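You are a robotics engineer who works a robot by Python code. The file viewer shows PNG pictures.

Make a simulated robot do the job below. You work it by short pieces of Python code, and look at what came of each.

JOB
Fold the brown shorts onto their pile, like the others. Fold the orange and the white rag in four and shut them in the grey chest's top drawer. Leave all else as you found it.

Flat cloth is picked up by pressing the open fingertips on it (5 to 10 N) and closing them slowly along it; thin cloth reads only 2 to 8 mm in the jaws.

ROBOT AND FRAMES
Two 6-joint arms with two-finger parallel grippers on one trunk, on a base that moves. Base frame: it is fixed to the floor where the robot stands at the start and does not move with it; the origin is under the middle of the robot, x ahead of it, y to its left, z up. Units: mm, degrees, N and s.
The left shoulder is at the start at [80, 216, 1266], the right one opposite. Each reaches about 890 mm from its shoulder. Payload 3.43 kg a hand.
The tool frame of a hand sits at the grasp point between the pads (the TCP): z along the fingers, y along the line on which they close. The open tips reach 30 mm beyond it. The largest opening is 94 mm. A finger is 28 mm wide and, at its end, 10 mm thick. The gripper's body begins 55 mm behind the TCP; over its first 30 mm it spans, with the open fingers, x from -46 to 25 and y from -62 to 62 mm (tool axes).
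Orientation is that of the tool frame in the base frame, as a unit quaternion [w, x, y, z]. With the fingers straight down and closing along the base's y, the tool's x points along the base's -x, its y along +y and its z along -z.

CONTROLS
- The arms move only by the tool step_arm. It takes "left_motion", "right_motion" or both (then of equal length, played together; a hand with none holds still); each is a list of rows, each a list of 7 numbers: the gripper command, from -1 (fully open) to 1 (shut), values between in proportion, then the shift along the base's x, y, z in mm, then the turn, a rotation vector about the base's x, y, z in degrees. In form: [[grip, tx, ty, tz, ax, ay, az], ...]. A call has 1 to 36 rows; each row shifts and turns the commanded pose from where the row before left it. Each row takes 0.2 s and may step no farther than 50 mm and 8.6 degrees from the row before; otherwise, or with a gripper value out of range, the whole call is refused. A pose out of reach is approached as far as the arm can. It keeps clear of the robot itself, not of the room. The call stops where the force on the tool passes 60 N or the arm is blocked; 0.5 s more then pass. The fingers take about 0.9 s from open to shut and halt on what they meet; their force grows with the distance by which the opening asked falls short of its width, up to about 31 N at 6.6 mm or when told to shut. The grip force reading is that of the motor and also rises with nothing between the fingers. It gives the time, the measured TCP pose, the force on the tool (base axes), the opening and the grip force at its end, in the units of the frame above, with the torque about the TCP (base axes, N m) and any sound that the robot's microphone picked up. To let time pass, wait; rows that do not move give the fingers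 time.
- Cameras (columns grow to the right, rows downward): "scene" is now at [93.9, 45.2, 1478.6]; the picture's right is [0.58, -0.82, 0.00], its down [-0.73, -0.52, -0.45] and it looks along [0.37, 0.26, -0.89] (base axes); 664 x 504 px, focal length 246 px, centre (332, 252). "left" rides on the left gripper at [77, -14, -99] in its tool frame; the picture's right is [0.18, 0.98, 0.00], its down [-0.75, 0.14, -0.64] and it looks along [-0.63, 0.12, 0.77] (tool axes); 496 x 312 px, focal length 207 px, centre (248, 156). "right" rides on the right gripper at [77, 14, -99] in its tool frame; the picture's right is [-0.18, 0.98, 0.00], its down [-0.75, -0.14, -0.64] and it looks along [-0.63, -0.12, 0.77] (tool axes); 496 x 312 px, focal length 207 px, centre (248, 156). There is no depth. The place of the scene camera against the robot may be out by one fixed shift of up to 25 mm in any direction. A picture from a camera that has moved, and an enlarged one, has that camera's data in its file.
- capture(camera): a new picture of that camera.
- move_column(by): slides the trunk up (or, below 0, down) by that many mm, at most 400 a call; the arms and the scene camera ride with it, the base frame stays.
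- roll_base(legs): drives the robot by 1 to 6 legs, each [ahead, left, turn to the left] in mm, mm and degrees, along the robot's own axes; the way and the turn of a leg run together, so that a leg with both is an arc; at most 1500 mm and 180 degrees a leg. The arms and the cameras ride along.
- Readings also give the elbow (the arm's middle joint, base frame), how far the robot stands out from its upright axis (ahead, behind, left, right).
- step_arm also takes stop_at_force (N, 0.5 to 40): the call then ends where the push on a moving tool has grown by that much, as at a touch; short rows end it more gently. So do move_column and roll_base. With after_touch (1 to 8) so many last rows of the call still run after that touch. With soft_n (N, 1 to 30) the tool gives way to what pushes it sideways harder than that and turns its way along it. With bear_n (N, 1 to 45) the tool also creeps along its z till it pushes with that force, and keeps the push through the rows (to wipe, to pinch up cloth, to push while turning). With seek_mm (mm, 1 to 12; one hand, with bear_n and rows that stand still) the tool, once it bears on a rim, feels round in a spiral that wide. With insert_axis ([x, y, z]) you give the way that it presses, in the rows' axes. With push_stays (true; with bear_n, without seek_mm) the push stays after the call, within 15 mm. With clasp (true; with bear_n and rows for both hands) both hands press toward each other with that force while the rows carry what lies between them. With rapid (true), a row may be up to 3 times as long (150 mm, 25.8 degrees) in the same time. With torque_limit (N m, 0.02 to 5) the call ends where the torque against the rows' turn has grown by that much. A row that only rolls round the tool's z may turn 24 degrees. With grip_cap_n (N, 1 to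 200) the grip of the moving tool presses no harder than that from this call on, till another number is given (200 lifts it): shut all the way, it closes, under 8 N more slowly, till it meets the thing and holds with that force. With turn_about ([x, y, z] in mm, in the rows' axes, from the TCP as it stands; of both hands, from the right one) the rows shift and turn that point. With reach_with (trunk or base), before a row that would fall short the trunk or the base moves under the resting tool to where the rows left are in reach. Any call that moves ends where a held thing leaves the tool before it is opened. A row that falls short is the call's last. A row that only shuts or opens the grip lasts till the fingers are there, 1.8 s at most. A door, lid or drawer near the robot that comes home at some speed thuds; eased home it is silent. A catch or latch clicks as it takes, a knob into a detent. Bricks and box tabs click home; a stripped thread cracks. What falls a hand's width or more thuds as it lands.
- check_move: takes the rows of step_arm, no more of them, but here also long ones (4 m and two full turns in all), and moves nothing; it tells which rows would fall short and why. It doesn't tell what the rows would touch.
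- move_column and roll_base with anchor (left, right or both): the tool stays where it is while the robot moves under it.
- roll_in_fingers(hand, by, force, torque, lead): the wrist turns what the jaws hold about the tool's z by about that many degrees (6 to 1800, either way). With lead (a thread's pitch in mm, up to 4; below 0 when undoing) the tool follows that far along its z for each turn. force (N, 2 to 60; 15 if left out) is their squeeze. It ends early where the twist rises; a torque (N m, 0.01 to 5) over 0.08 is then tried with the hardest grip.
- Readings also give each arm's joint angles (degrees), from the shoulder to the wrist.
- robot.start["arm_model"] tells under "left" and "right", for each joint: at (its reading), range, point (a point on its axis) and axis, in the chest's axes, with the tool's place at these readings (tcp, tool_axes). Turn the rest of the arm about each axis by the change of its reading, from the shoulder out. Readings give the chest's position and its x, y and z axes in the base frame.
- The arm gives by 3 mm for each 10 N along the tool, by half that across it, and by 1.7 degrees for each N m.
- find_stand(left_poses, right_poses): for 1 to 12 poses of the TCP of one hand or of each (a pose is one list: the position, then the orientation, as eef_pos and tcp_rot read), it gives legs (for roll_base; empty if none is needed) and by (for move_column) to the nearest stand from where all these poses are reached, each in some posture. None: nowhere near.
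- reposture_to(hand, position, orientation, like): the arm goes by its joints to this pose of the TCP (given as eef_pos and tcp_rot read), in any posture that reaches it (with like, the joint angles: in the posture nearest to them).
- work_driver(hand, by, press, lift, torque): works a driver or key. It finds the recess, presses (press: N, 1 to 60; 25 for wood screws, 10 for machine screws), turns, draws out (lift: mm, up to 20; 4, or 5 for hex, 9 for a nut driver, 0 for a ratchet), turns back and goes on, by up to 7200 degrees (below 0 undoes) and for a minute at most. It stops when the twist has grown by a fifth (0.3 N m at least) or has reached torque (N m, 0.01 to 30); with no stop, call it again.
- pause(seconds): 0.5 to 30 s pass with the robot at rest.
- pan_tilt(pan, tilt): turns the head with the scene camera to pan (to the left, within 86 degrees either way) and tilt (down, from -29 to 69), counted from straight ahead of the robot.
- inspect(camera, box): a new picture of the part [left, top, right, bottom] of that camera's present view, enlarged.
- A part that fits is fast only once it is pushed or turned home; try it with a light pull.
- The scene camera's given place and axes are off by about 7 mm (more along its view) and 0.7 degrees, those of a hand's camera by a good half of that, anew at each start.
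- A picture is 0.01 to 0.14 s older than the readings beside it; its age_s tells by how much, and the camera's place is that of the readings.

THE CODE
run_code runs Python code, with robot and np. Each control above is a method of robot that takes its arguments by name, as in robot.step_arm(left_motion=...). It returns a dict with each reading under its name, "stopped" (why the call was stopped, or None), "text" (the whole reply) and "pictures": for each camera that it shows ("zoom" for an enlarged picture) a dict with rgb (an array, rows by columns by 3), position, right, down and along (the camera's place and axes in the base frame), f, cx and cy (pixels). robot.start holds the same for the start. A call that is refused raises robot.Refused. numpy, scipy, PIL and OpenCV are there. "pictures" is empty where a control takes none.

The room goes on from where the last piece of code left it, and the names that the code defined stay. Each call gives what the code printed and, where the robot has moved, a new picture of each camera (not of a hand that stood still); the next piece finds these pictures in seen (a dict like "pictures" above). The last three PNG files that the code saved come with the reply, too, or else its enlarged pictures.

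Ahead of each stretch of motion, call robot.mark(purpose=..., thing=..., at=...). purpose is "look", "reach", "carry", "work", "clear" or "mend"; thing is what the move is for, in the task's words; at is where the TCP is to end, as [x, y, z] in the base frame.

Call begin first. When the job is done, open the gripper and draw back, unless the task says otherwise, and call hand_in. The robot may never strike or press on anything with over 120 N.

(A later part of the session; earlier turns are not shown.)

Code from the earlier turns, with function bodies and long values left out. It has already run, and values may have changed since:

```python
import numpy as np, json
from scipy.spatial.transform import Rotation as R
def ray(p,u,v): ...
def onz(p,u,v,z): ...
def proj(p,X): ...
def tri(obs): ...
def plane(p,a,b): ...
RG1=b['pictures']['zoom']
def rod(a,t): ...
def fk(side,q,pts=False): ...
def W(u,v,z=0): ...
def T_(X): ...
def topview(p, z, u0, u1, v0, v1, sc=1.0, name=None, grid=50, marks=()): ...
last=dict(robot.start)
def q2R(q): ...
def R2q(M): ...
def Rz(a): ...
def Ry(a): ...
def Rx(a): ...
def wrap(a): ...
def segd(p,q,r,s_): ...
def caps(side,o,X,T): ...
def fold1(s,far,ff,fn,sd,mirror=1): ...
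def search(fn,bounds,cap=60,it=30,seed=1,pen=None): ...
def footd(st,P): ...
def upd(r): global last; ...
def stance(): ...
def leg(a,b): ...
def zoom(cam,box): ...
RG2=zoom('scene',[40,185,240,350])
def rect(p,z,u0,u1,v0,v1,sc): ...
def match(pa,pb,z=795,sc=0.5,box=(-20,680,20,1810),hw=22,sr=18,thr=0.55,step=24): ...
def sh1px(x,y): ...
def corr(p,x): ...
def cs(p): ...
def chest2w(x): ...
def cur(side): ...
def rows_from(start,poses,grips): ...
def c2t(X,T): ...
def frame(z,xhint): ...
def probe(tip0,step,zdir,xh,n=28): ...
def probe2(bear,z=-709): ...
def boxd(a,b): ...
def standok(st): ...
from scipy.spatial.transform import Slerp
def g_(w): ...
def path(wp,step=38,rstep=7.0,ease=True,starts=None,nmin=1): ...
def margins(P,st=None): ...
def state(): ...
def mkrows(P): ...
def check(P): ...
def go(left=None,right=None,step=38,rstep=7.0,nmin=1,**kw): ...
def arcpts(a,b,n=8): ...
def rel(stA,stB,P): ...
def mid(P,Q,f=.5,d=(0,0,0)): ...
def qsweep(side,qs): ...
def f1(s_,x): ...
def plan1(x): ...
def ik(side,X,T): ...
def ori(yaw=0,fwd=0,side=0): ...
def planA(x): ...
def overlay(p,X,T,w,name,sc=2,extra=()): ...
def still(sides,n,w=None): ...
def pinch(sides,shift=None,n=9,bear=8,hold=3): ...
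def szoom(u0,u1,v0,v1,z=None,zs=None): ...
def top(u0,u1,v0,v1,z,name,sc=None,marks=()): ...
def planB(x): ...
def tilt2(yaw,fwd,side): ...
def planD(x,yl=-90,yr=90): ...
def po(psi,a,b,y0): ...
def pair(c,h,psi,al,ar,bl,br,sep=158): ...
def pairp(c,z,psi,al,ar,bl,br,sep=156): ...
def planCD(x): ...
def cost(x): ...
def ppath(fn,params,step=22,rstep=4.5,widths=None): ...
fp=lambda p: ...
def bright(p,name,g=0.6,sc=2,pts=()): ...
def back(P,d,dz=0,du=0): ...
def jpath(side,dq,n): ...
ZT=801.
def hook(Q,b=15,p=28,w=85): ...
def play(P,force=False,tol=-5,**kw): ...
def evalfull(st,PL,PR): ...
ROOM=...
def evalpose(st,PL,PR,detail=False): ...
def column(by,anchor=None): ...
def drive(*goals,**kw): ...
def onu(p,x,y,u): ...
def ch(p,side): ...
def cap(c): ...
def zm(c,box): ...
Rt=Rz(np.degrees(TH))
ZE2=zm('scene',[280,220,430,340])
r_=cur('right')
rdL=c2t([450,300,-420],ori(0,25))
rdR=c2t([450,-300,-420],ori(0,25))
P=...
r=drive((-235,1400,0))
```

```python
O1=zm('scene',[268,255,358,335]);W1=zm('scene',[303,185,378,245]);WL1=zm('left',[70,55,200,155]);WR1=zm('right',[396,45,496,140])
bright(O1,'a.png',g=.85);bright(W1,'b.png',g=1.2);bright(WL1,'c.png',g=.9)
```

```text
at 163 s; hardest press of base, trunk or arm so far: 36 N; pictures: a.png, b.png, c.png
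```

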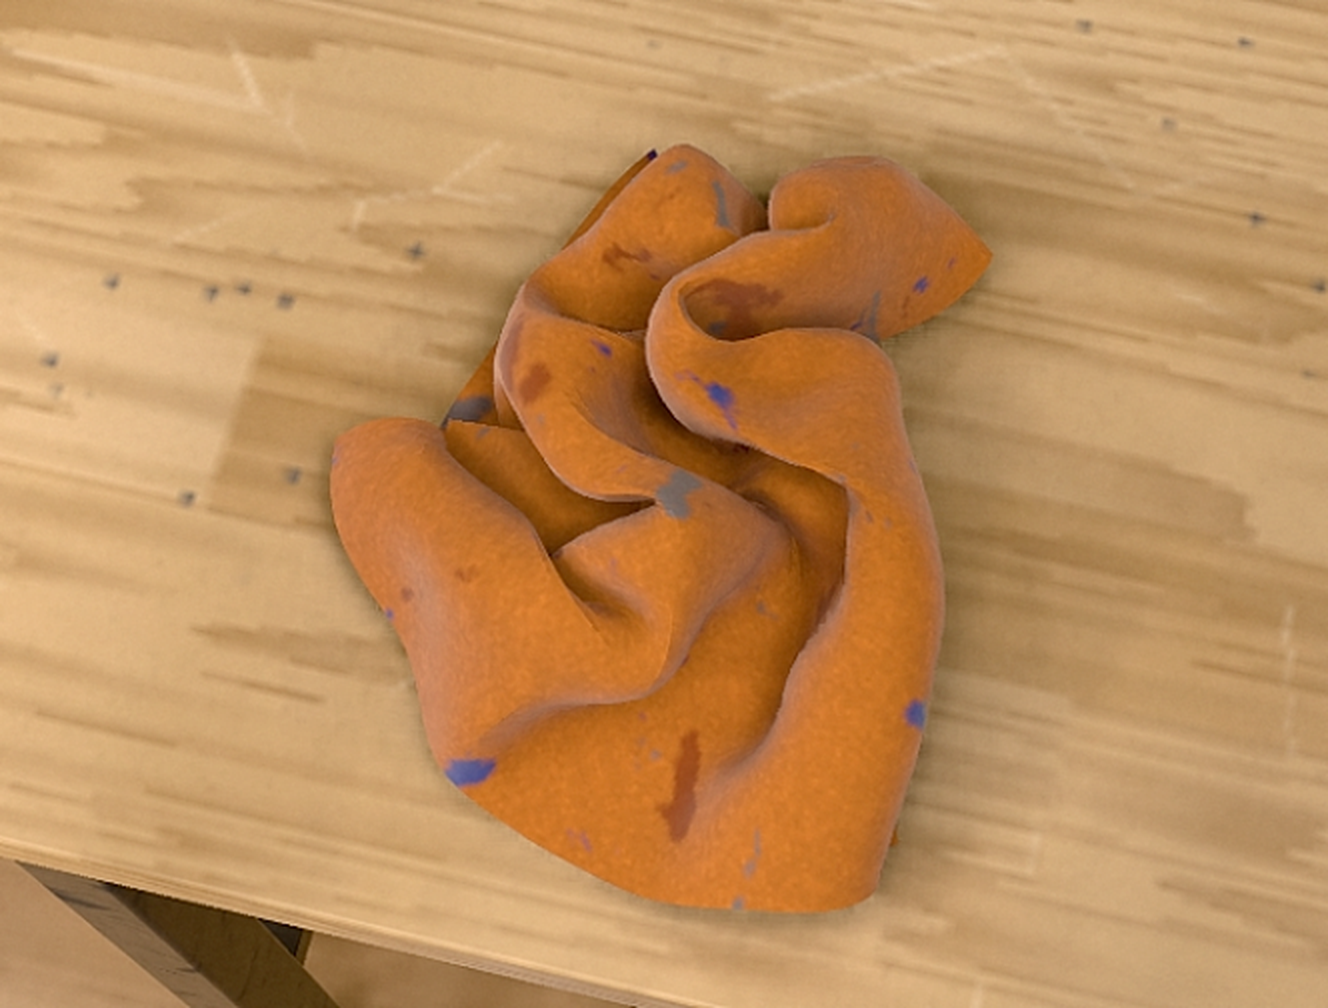

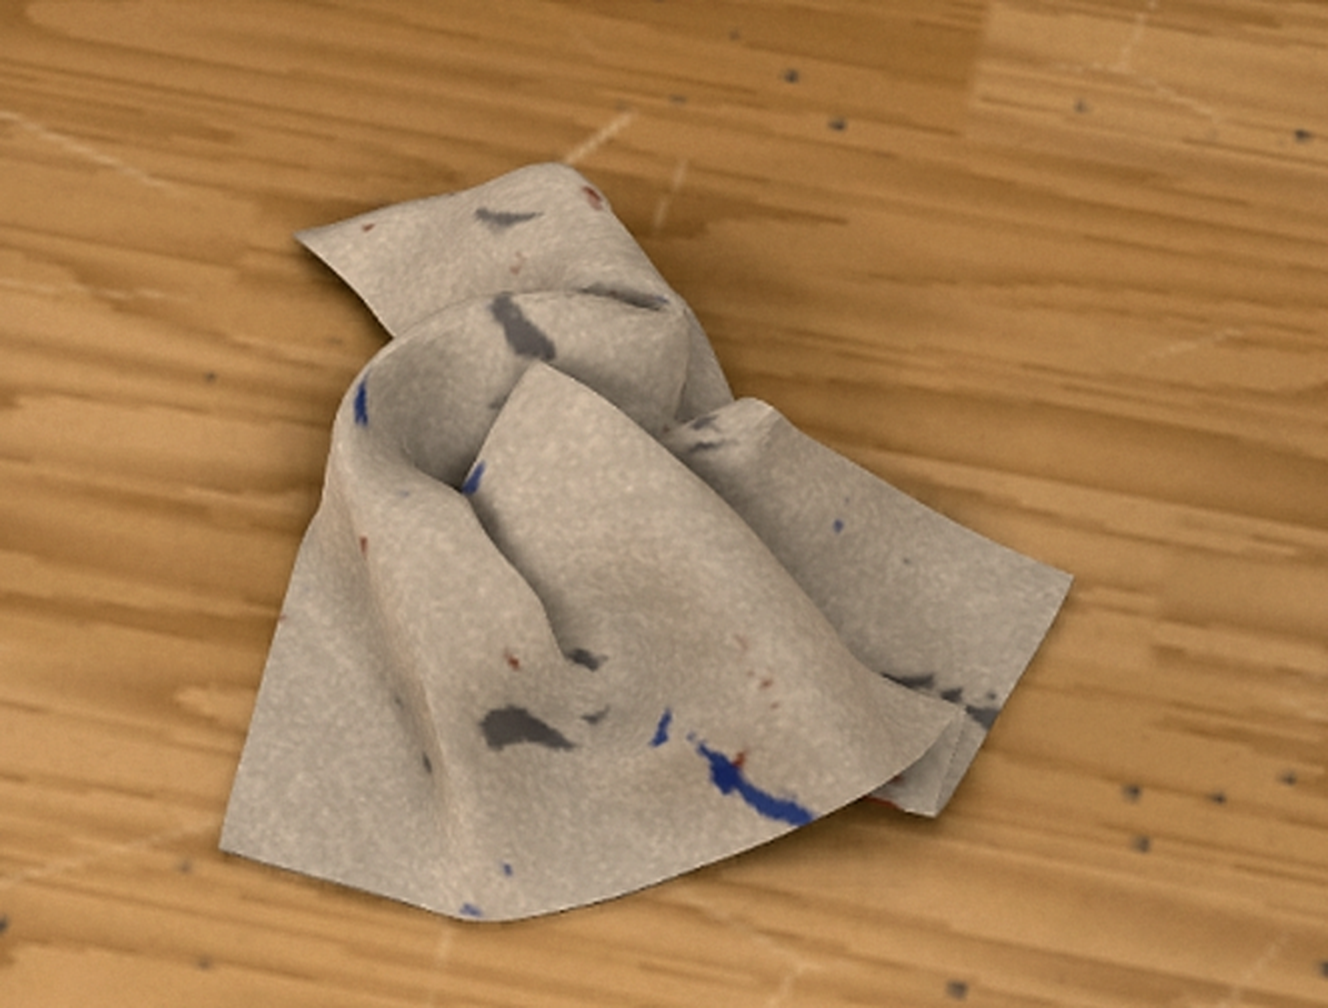

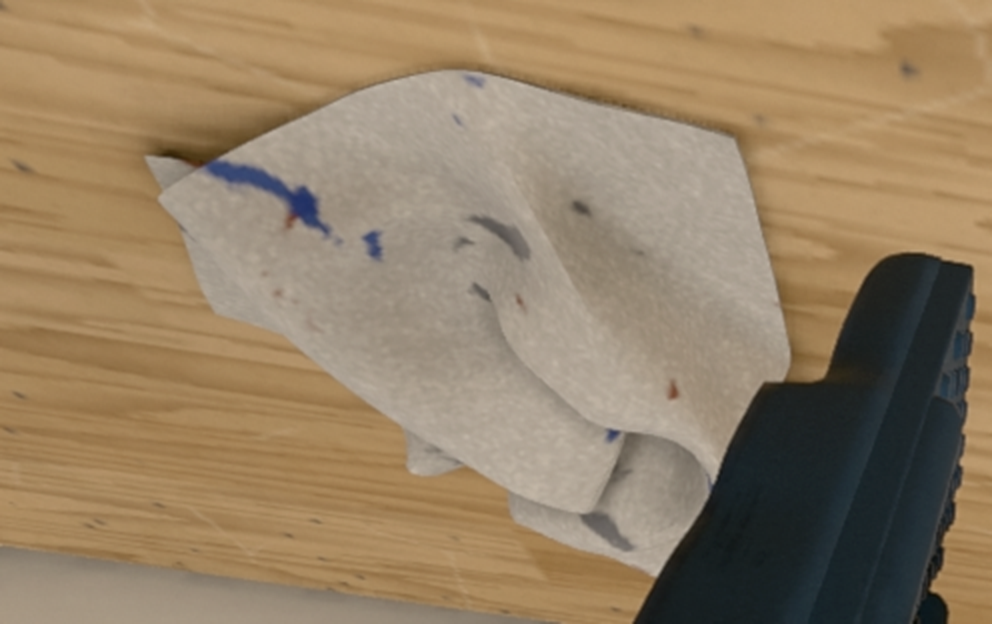

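```python
for n,o in (('orange corner',[(O1,991/2,256/2),(cs(RG2),431,303)]),('orange blue spot',[(O1,718/2,394/2),(cs(RG2),334,341)]),('o spot near tip',[(O1,920/2,286/2),(cs(RG2),407,311)]),
            ('A',[(W1,221/2,849/2),(cs(RG2),377,213),(WL1,737/2,138/2)]),('B',[(W1,1073/2,577/2),(cs(RG2),537,146),(cs(RG1),532,273)]),('Bfold',[(W1,935/2,815/2),(cs(RG2),507,186),(WL1,146/2,156/2)]),('arch',[(W1,955/2,705/2),(WL1,160/2,200/2)])):
    X,e=tri(o);print(n,T_(X),e)
print('C',T_(onz(W1,297/2,235/2,805)))
topview(O1,ZT+5,0,320,1400,1720,2.8,'a.png');topview(W1,ZT+3,320,620,1380,1680,3,'b.png');bright(WR1,'c.png',g=.9)
```

```text
orange corner [ 217.4 1461.1  810.6] [array([-0.2,  0.1]), array([ 0. , -0.1])]
orange blue spot [ 144.3 1521.2  854. ] [array([-0.9,  1.3]), array([ 0.4, -0.8])]
o spot near tip [ 199.7 1478.   821.8] [array([-0. , -0.2]), array([-0.,  0.])]
A [ 362.6 1590.   807.9] [array([3.4, 0.3]), array([-0.9,  0.1]), array([1.8, 0.3])]
B [ 485.8 1409.   804.2] [array([-0.4,  0.5]), array([ 0.1, -0. ]), array([ 0.2, -0.3])]
Bfold [ 408.  1428.3  808.2] [array([2.8, 1.5]), array([-0.8, -0.7]), array([ 1.6, -0.7])]
arch [ 428.4 1427.2  814.5] [array([ 3.8, 14.1]), array([ 8.3, 12.3])]
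C [ 547.3 1620.   805. ]
at 163 s; hardest press of base, trunk or arm so far: 36 N; pictures: a.png, b.png, c.png
```

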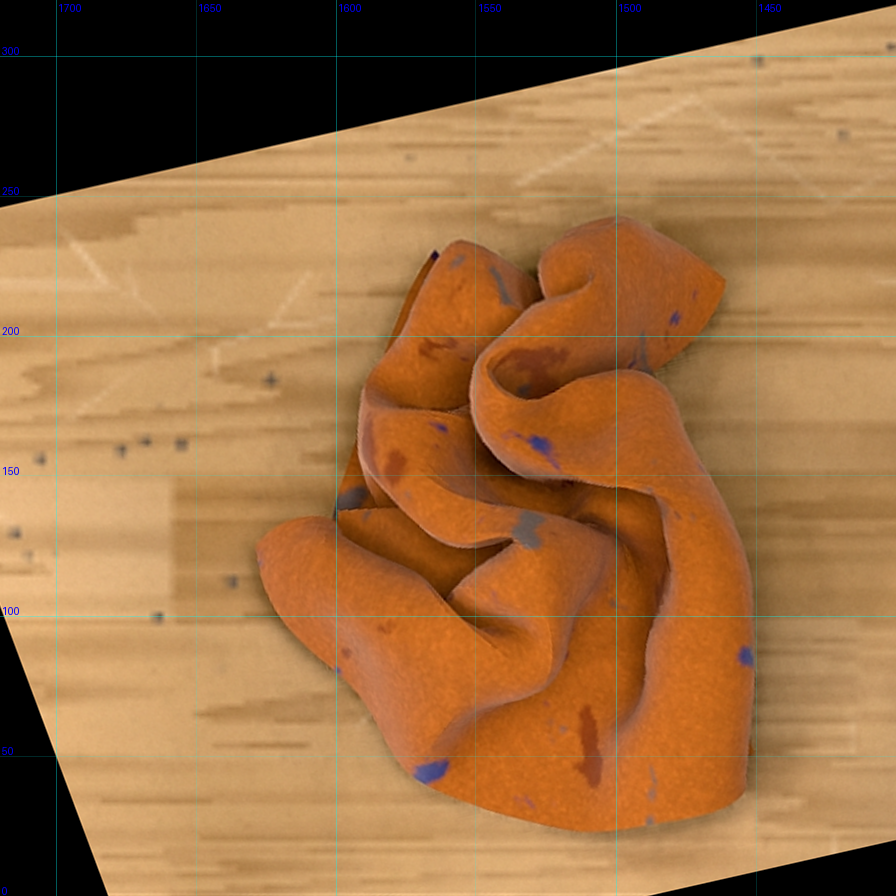

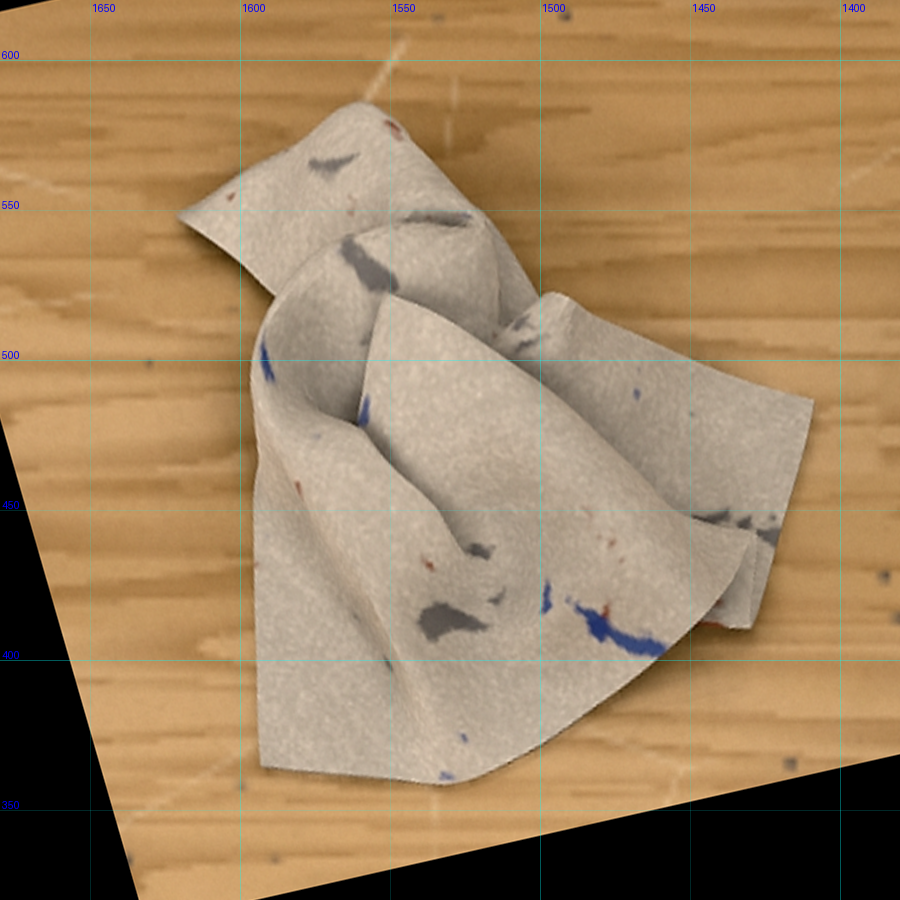

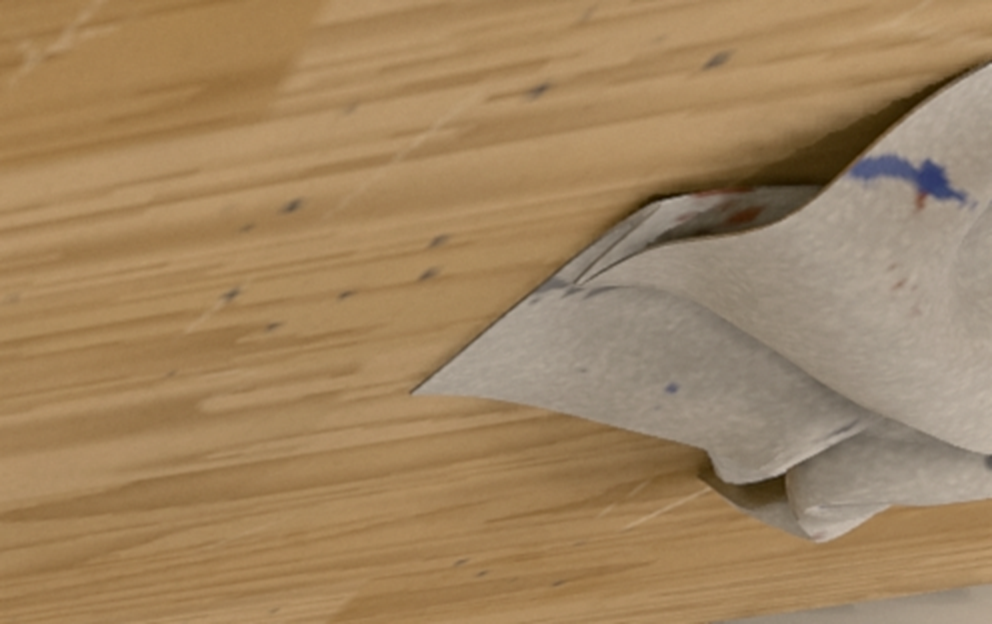

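```python
oO=ori(14,8)
robot.mark(purpose='reach',thing='the orange rag, free corner',at=list(W(209,1484,ZT+31)))
P=path({'right':[([205,1380,950],ori(10,16),45),([203,1482,895],oO,36)]});print(min(margins(P)))
play(P);state()
Ro=cap('right');overlay(Ro,[207,1483,ZT+33],oO,36,'a.png',extra=[(217.4,1461.1,810.6)])
```

```text
(27, 'rightbody')
{"right joints allow a turn about the tool's z of": [140.0, -190.0], 'hardest press of base, trunk or arm so far': '36 N', 'stops so far': 1}
left X [ 215.  1699.6  989.5] z [0.43, -0.0, -0.9] y [0.0, 1.0, -0.0] F [-0.4, 1.0, 0.8] w 55.0 gf 0.0 q [ 17.  -5.   0. 126.   7. -96. -14.]
right X [ 202.2 1481.3  894.3] z [0.14, 0.03, -0.99] y [-0.24, 0.97, -0.0] F [1.0, -1.0, 1.9] w 37.7 gf 0.2 q [-42.  14.   0.  89.  -4. -95.  27.]
at 165 s; hardest press of base, trunk or arm so far: 36 N; pictures: scene, right, a.png
```

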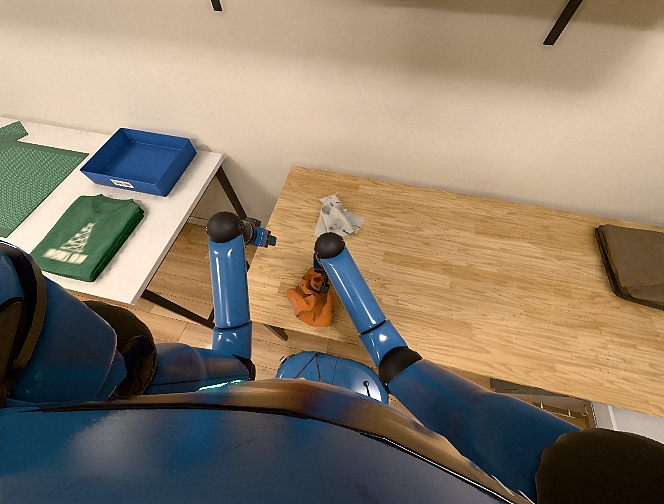

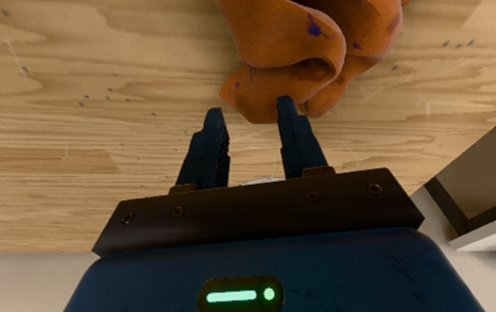

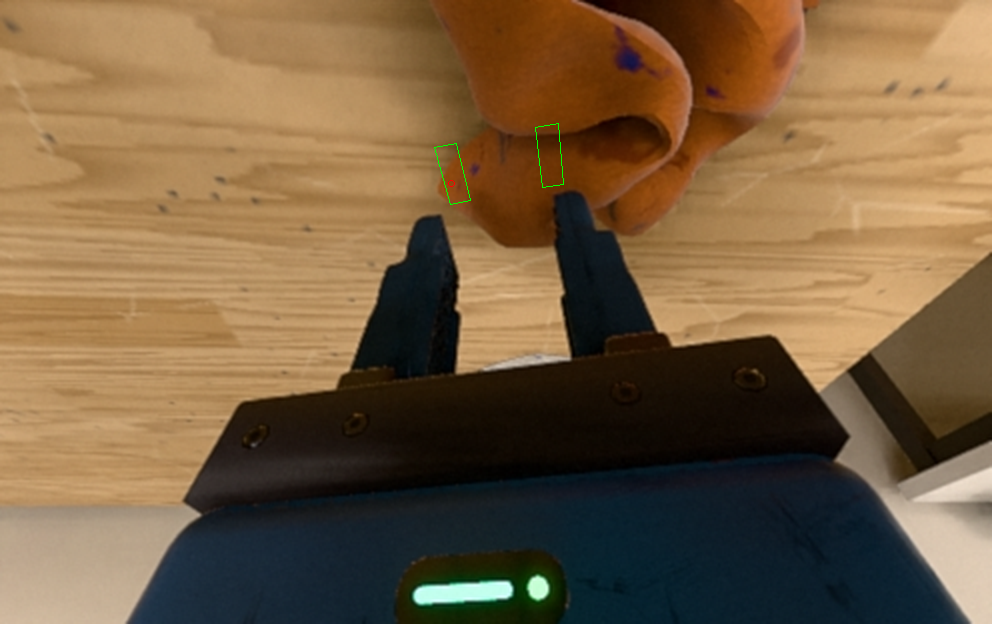

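```python
print(T_(onz(Ro,219,95,811)))
go(right=[([209,1478,860],oO,36),([210,1478,ZT+37],oO,36)],step=14)
r=upd(robot.step_arm(**still(('right',),5),bear_n=7));state()
bright(zm('right',[170,50,340,170]),'a.png',g=.8)
r=pinch(('right',),n=7,bear=7)
bright(zm('right',[170,50,340,170]),'b.png',g=.8)
```

```text
[ 220.6 1454.8  811. ]
{"right joints allow a turn about the tool's z of": [140.0, -190.0], 'hardest press of base, trunk or arm so far': '36 N', 'stops so far': 1}
left X [ 214.8 1699.5  989.6] z [0.43, -0.0, -0.9] y [0.0, 1.0, -0.0] F [-0.4, 1.1, 0.4] w 55.0 gf 0.0 q [ 17.  -5.   0. 126.   7. -96. -14.]
right X [ 210.4 1478.5  835. ] z [0.13, 0.03, -0.99] y [-0.24, 0.97, 0.0] F [1.7, -1.3, 5.1] w 37.7 gf 0.1 q [-40.  14.   0.  77.  -3. -84.  26.]
None
left X [ 214.7 1699.4  989.8] z [0.43, -0.0, -0.9] y [0.0, 1.0, -0.0] F [-1.2, 0.4, 0.6] w 55.0 gf 0.1 q [ 17.  -5.   0. 126.   7. -96. -14.]
right X [ 210.8 1478.4  835.3] z [0.14, 0.04, -0.99] y [-0.24, 0.97, 0.0] F [0.7, -1.5, 6.9] w 2.9 gf 9.9 q [-40.  14.   0.  77.  -3. -84.  26.]
at 177 s; hardest press of base, trunk or arm so far: 36 N; pictures: scene, right, a.png, b.png
```

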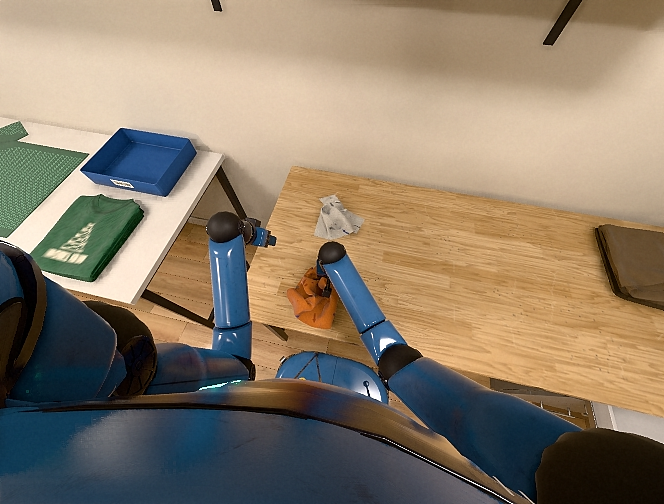

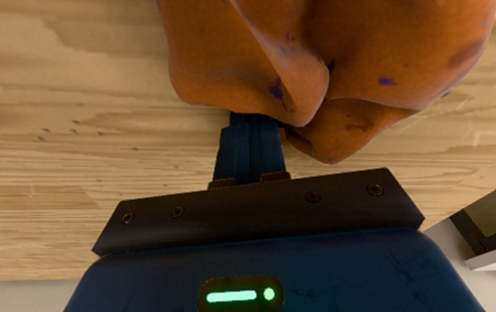

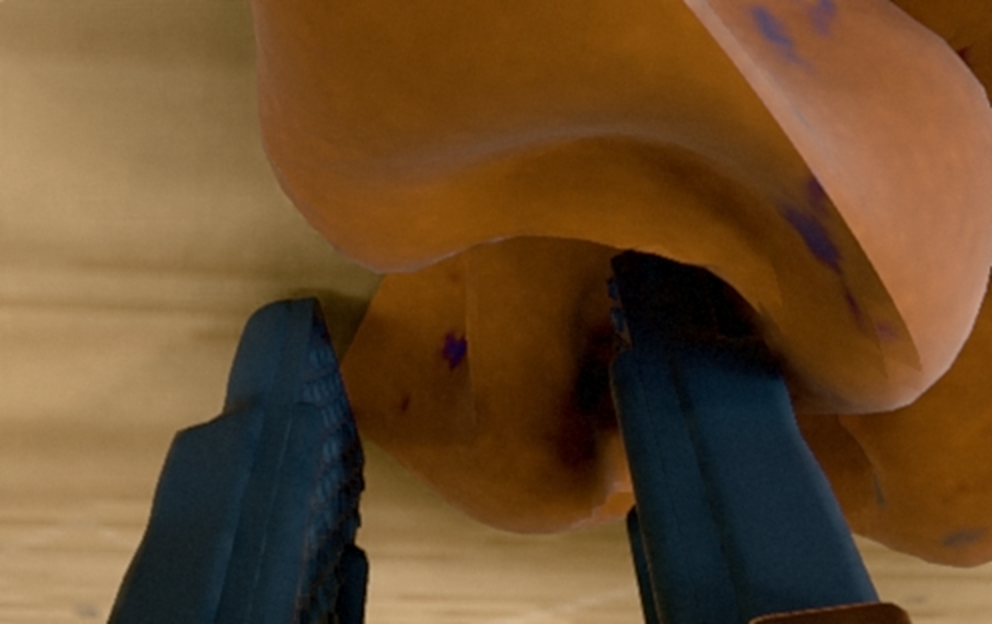

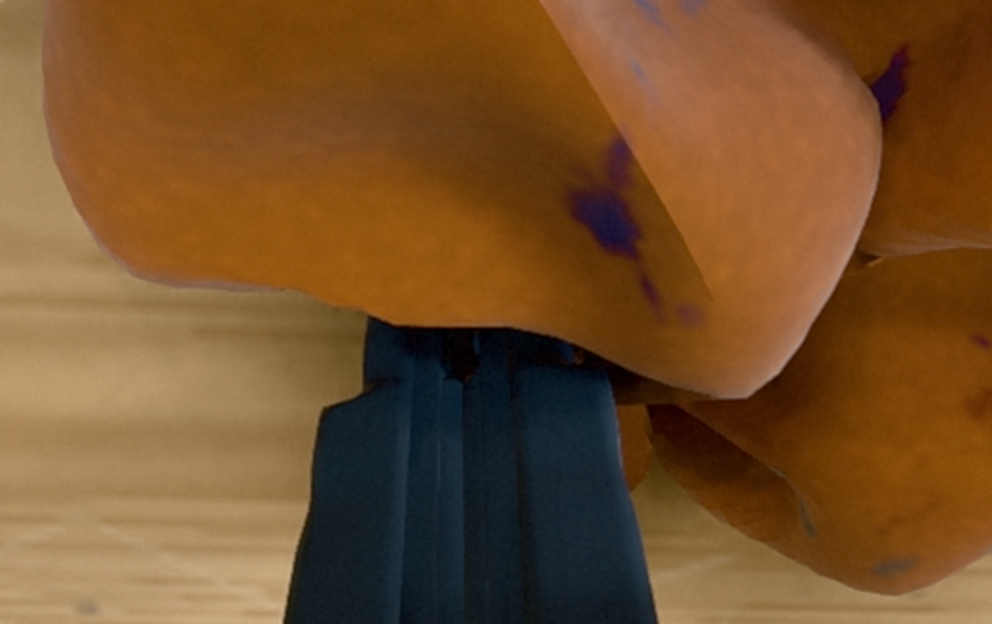

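```python
robot.mark(purpose='work',thing='the orange rag: lift and shake out',at=list(W(340,1330,1330)))
P=path({'right':[([222,1462,930],ori(14,14),0),([275,1400,1120],ori(16,42),0),([345,1340,1330],ori(18,72),0)]},step=32);print(margins(P))
play(P);state()
bright(zm('scene',[290,110,440,330]),'a.png',g=.9,sc=2)
```

```text
[(38, 'rightbody'), (35, 'rightbody'), (35, 'rightbody'), (33, 'rightbody'), (32, 'rightbody'), (32, 'rightbody'), (34, 'rightbody'), (38, 'rightbody'), (43, 'rightbody'), (49, 'leftbody'), (49, 'leftbody'), (45, 'rightlim'), (40, 'rightlim'), (37, 'rightlim'), (35, 'rightlim'), (35, 'rightlim'), (36, 'rightlim')]
{"right joints allow a turn about the tool's z of": [170.0, -170.0], 'hardest press of base, trunk or arm so far': '36 N', 'stops so far': 1}
left X [ 215.1 1699.5  989.5] z [0.43, -0.0, -0.9] y [0.0, 1.0, -0.0] F [-0.7, 0.7, 0.9] w 55.0 gf 0.1 q [ 17.  -5.   0. 126.   7. -96. -14.]
right X [ 345.5 1340.1 1327.8] z [0.9, 0.29, -0.32] y [-0.31, 0.95, -0.0] F [1.9, -2.3, 2.0] w 2.9 gf 9.6 q [-17.  27.   0. 135.   1. -90.  -0.]
at 180 s; hardest press of base, trunk or arm so far: 36 N; pictures: scene, right, a.png
```

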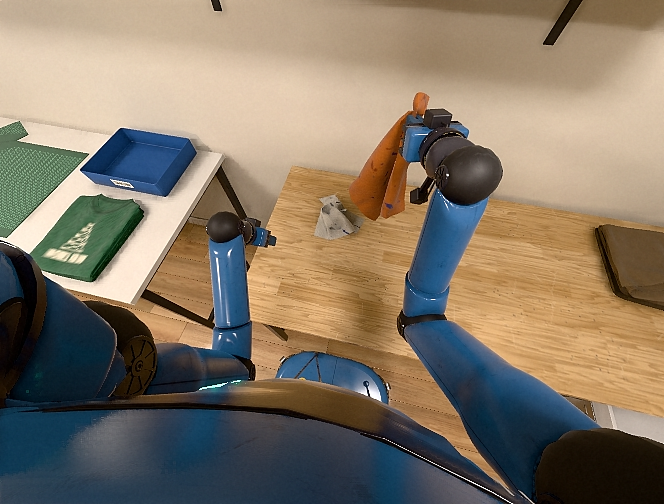

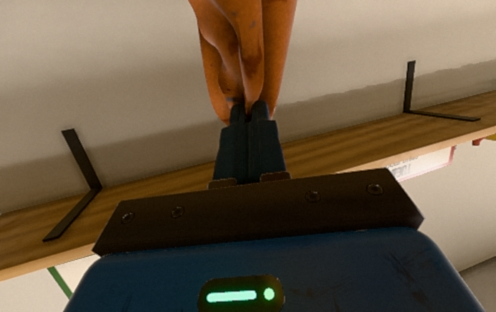

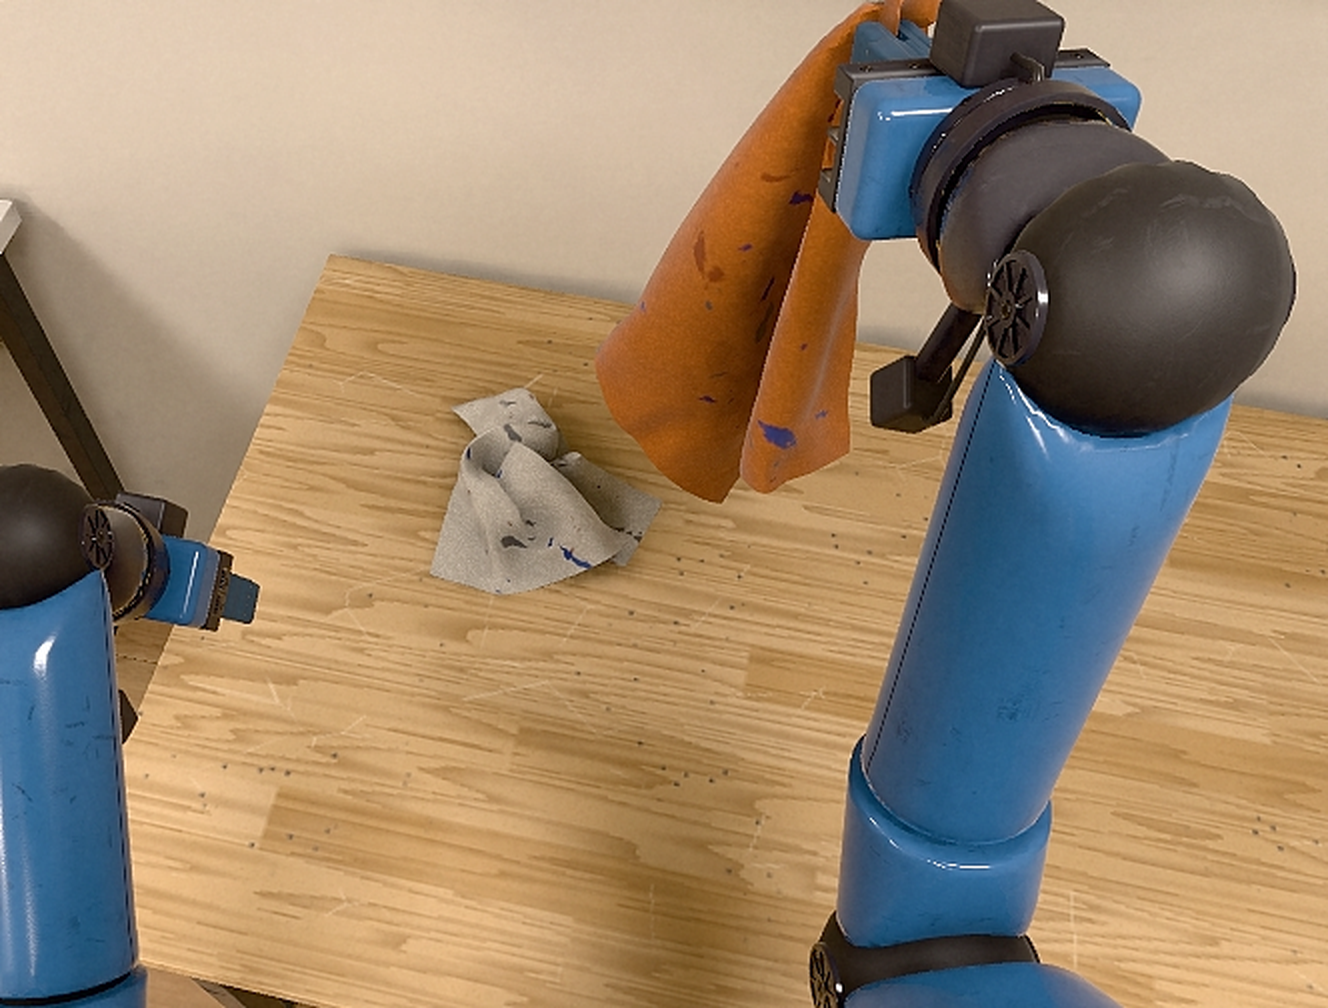

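```python
Sg=zm('scene',[340,80,450,230])
robot.mark(purpose='reach',thing='the orange rag, second corner',at=list(W(300,1370,1000)))
a=(np.array([200,1520,1020.]),ori(-48,68))
P=path({'left':[(*a,55)]});print(margins(P));play(P);state()
Lg=cap('left');Sg=zm('scene',[340,80,450,230]);bright(Lg,'a.png',g=.8);bright(Sg,'b.png',g=.8);bright(zm('right',[180,0,320,130]),'c.png',g=.7)
```

```text
[(36, 'rightlim'), (36, 'rightlim'), (36, 'rightlim'), (33, 'leftbody'), (30, 'leftbody'), (28, 'leftbody'), (27, 'leftbody'), (28, 'leftbody'), (30, 'leftbody'), (31, 'leftbody')]
{"left joints allow a turn about the tool's z of": [100.0, -230.0], 'hardest press of base, trunk or arm so far': '36 N', 'stops so far': 1}
left X [ 199.6 1520.  1020.5] z [0.62, -0.69, -0.37] y [0.74, 0.67, -0.0] F [1.8, 1.5, 1.8] w 55.0 gf 0.1 q [ 11. -19.   0. 124.  59. -68. -63.]
right X [ 345.3 1340.2 1327.2] z [0.9, 0.29, -0.32] y [-0.3, 0.95, -0.0] F [1.6, -2.5, 2.6] w 2.9 gf 9.5 q [-17.  27.   0. 135.   1. -90.  -0.]
at 186 s; hardest press of base, trunk or arm so far: 36 N; pictures: scene, left, a.png, b.png, c.png
```

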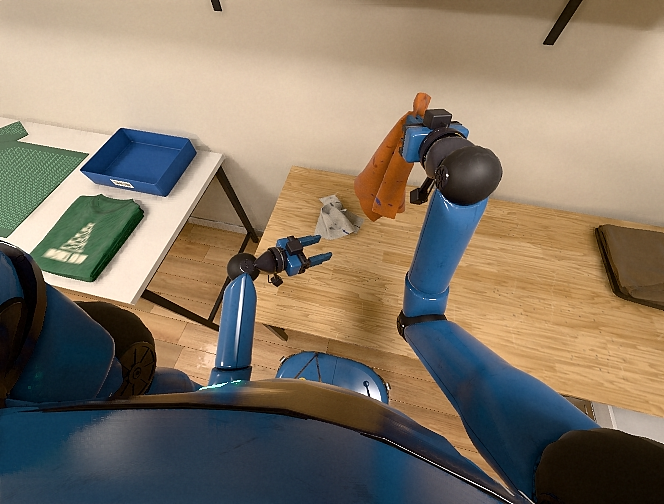

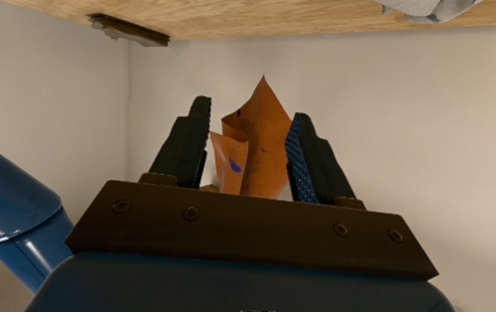

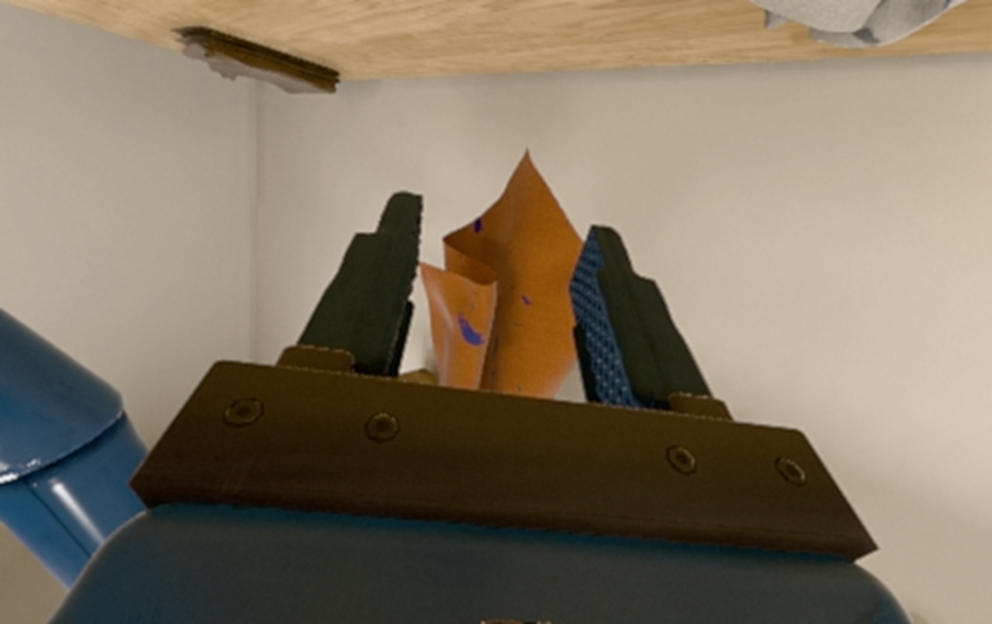

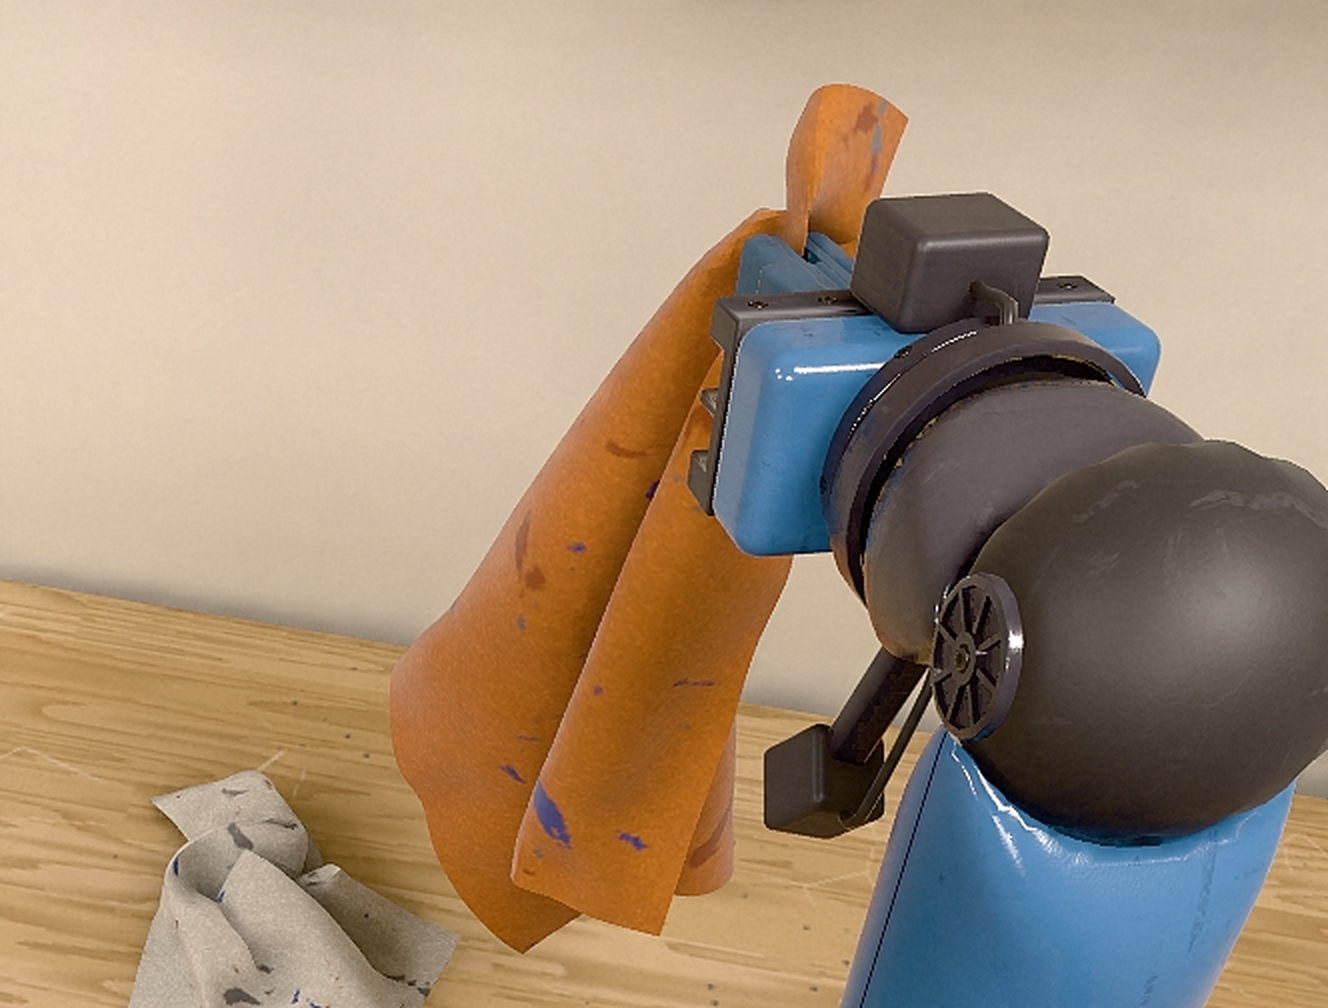

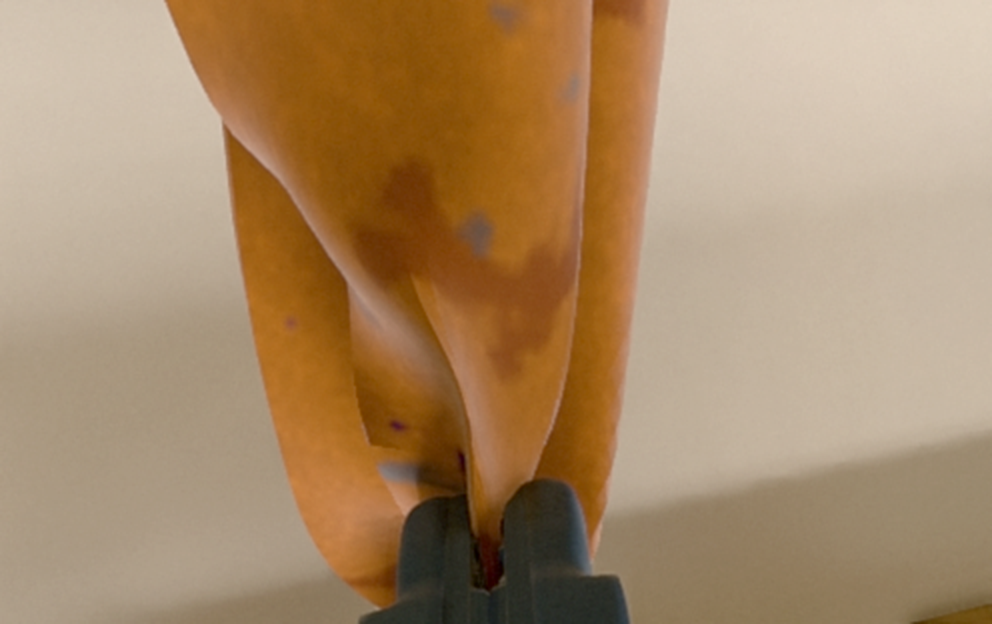

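```python
Lz=zm('left',[190,60,310,200]);bright(Lz,'a.png',g=.8,sc=2)
G1=cur('right')[0]+28*cur('right')[1][:,2];print('grip',G1)
for n,a,b in (('side corner',(662,936),(420,263)),('bottom',(523,953),(528,149)),('fold low',(514,880),(495,284)),('blue',(550,815),(470,332))):
    X,e=tri([(Sg,a[0]/2,a[1]/2),(Lg,b[0]/2,b[1]/2)]);print(n,T_(X),e,np.linalg.norm(T_(X)-G1))
print([onu(Sg,908/2,120/2,u) for u in (380,400,420)])
```

```text
grip [ 370.6 1348.3 1318.3]
side corner [ 316.1 1326.4 1062.5] [array([0.1, 0.2]), array([0.1, 0.1])] 262.48693300897486
bottom [ 367.9 1376.8  960.6] [array([0.5, 0.8]), array([0.5, 0.4])] 358.8970305527119
fold low [ 334.8 1393.1 1060.7] [array([-1.5, -2. ]), array([-1.2, -0.8])] 263.9609905113649
blue [ 331.8 1382.6 1106. ] [array([1. , 1.3]), array([0.7, 0.5])] 218.54070890884344
[array([ 380. , 1332.4, 1362.7]), array([ 400. , 1329.3, 1351.8]), array([ 420. , 1326.1, 1341. ])]
at 186 s; hardest press of base, trunk or arm so far: 36 N; pictures: a.png
```

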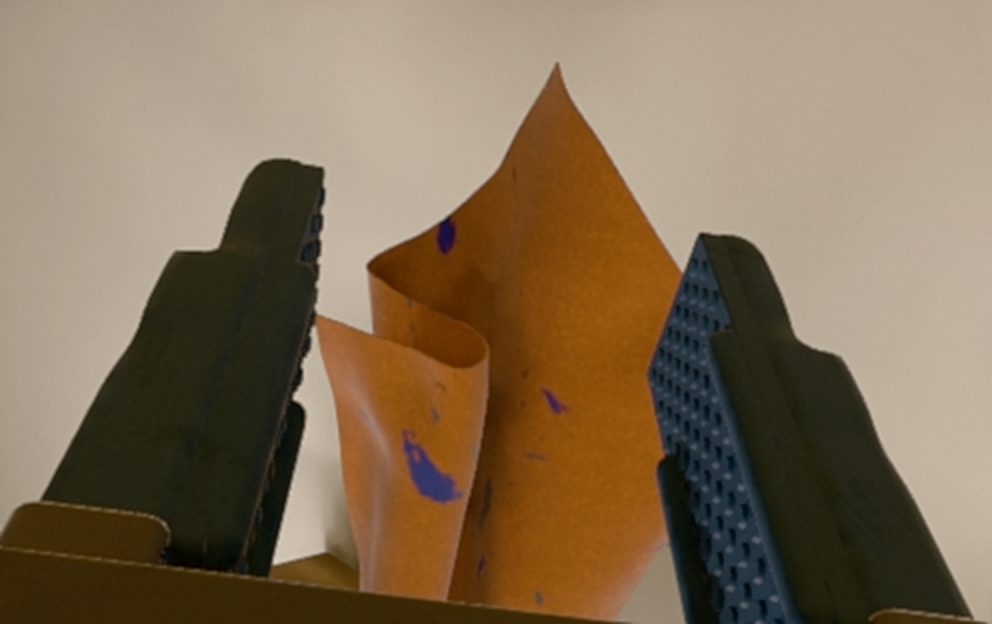

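```python
Rn=(np.array([385,1260,1400.]),ori(-52,72));G2=Rn[0]+28*Rn[1][:,2]
Cn=G2+Rz(-70)@np.array([-54.5,-22,-256]);print(Cn)
oA=ori(-8,112);Ln=(Cn+[0,0,5]-115*oA[:,2],oA)
print(evalfull(stance(),Ln,Rn),evalfull(stance(),(Cn+[0,0,12]-2*oA[:,2],oA),Rn))
P=path({'left':[(*mid(cur('left'),Ln,.5,(-15,10,0)),55),(*Ln,55)],'right':[(*mid(cur('right'),Rn,.5),0),(*Rn,0)]},step=20,rstep=4.5);print(margins(P),check(P))
```

```text
[ 362.1 1282.7 1135.3]
{'leftlim': np.float64(11.0), 'leftbody': np.float64(12.0), 'rightlim': np.float64(40.0), 'arms': np.float64(51.0), 'leftq': array([-52.,   2.,   0.,  90.,  61.,  48., -71.]), 'rightq': array([ -29.,   49.,    0.,  103.,  -73., -102.,   28.])} {'leftlim': np.float64(39.0), 'leftbody': np.float64(38.0), 'rightlim': np.float64(40.0), 'arms': np.float64(35.0), 'leftq': array([-43.,  15.,   0.,  82.,  62.,  37., -71.]), 'rightq': array([ -29.,   49.,    0.,  103.,  -73., -102.,   28.])}
[(32, 'leftbody'), (38, 'rightlim'), (40, 'rightlim'), (43, 'rightlim'), (46, 'leftbody'), (45, 'leftbody'), (43, 'leftbody'), (38, 'leftbody'), (32, 'leftbody'), (24, 'leftbody'), (18, 'leftbody'), (15, 'leftbody'), (17, 'leftbody'), (8, 'leftbody'), (8, 'leftbody'), (11, 'leftlim')] left hand would fall short: row 9, 10 (row 9: the arm can't take that pose from this posture; short by 13.0 mm and 3.0 degrees; another posture of the arm reaches the last pose; with reach_with the robot looks for a place from which the rows are in reach)
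at 186 s; hardest press of base, trunk or arm so far: 36 N; pictures: scene
```

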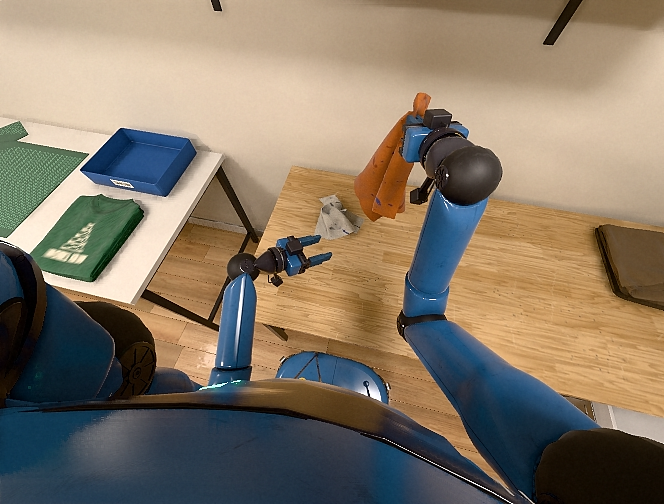

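```python
def iknear(side,P,qref,st=None):
    st=stance() if st is None else st;Rb=Rz(st[2]);c=np.array([st[0],st[1],st[3]])
    o=[a for a in ik(side,Rb.T@(np.array(P[0],float)-c),Rb.T@P[1]) if a[1]>-1]
    return min(o,key=lambda a:np.abs(a[0]-qref).sum())[0]
def jposes(side,P,n,qgoal=None):
    q0=np.array(last[side+'_joint angles'],float);q1=iknear(side,P,q0) if qgoal is None else qgoal
    w=np.ones(n);w[0]=w[-1]=.5;fs=np.cumsum(w)/w.sum();X0,T0c=c2t(*fk(side,q0));X1,T1=c2t(*fk(side,q1));Xc,Tc=cur(side);o=[]
    for f_ in fs:
        X,T=c2t(*fk(side,q0+(q1-q0)*f_));E=Slerp([0,1],R.from_matrix([Tc@T0c.T,P[1]@T1.T]))(f_).as_matrix()
        o.append((X+(Xc-X0)*(1-f_)+(P[0]-X1)*f_,E@T))
    return o
Rn=(np.array([405,1275,1400.]),ori(-58,74));G2=Rn[0]+28*Rn[1][:,2]
Cn=G2+Rz(-76)@np.array([-54.5,-22,-256]);print(Cn)
oA=ori(-16,110);Ln=(Cn+[0,0,5]-110*oA[:,2],oA)
print(evalfull(stance(),Ln,Rn),evalfull(stance(),(Cn+[0,0,12]-2*oA[:,2],oA),Rn))
Pr=path({'right':[(*mid(cur('right'),Rn,.5),0),(*Rn,0)]},step=20,rstep=4.5);n=len(Pr['right'][0])
P={'left':(jposes('left',Ln,n),np.full(n,55.)),'right':Pr['right']};print(margins(P),check(P));print(np.array([p[0] for p in P['left'][0]]).round())
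```

```text
[ 384.7 1299.7 1136.3]
{'leftlim': np.float64(41.0), 'leftbody': np.float64(20.0), 'rightlim': np.float64(41.0), 'leftq': array([-42.,  -2.,   0.,  96.,  57.,  30., -63.]), 'rightq': array([ -30.,   53.,    0.,   92.,  -78., -101.,   36.])} {'leftlim': np.float64(59.0), 'leftbody': np.float64(44.0), 'rightlim': np.float64(41.0), 'arms': np.float64(57.0), 'leftq': array([-36.,  13.,   0.,  85.,  59.,  23., -64.]), 'rightq': array([ -30.,   53.,    0.,   92.,  -78., -101.,   36.])}
[(34, 'leftbody'), (39, 'rightlim'), (42, 'rightlim'), (46, 'rightlim'), (47, 'leftbody'), (46, 'leftbody'), (45, 'leftbody'), (43, 'leftbody'), (41, 'leftbody'), (39, 'leftbody'), (36, 'leftbody'), (34, 'leftbody'), (31, 'leftbody'), (28, 'leftbody'), (25, 'leftbody'), (22, 'leftbody'), (20, 'leftbody')] every row is in reach
[[ 208. 1515. 1022.]
 [ 225. 1506. 1025.]
 [ 241. 1496. 1029.]
 [ 255. 1485. 1034.]
 [ 267. 1473. 1038.]
 [ 278. 1461. 1044.]
 [ 287. 1449. 1049.]
 [ 295. 1436. 1055.]
 [ 301. 1423. 1061.]
 [ 305. 1410. 1067.]
 [ 307. 1397. 1073.]
 [ 308. 1384. 1079.]
 [ 306. 1371. 1085.]
 [ 302. 1358. 1090.]
 [ 297. 1346. 1096.]
 [ 290. 1334. 1101.]
 [ 285. 1328. 1104.]]
at 186 s; hardest press of base, trunk or arm so far: 36 N; pictures: scene
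```

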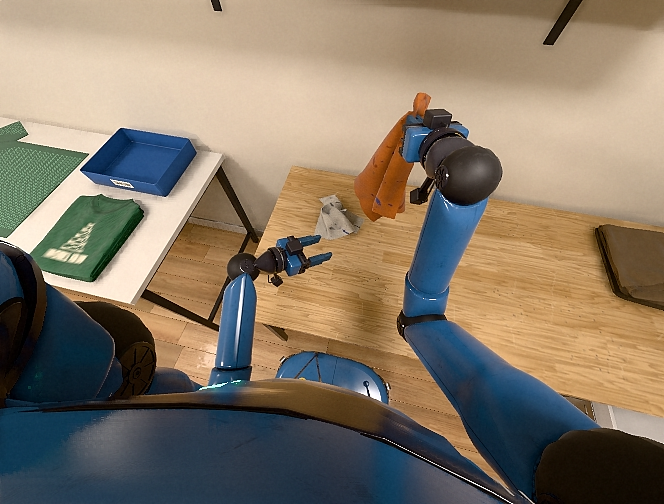

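```python
lp=jposes('left',Ln,n);k=5
P={'left':([cur('left')]*k+lp,np.full(n+k,55.)),'right':(Pr['right'][0]+[Pr['right'][0][-1]]*k,np.zeros(n+k))}
play(P);state()
r=upd(robot.pause(seconds=1.5))
Lg=cap('left');Sg=zm('scene',[350,60,470,220]);bright(Lg,'a.png',g=.8,pts=[Cn]);bright(Sg,'b.png',g=.8,pts=[Cn])
```

```text
{"left joints allow a turn about the tool's z of": [110.0, -230.0], "right joints allow a turn about the tool's z of": [130.0, -200.0], 'hardest press of base, trunk or arm so far': '36 N', 'stops so far': 1}
left X [ 285.1 1328.2 1103.3] z [0.9, -0.27, 0.34] y [0.28, 0.96, 0.0] F [1.2, 2.5, 2.2] w 55.0 gf 0.0 q [-42.  -2.   0.  96.  57.  30. -63.]
right X [ 404.9 1274.2 1399.5] z [0.51, -0.81, -0.27] y [0.85, 0.53, 0.0] F [1.9, -2.3, 3.1] w 2.9 gf 9.5 q [ -30.   52.    0.   92.  -78. -101.   36.]
at 193 s; hardest press of base, trunk or arm so far: 36 N; pictures: scene, right, left, a.png, b.png
```

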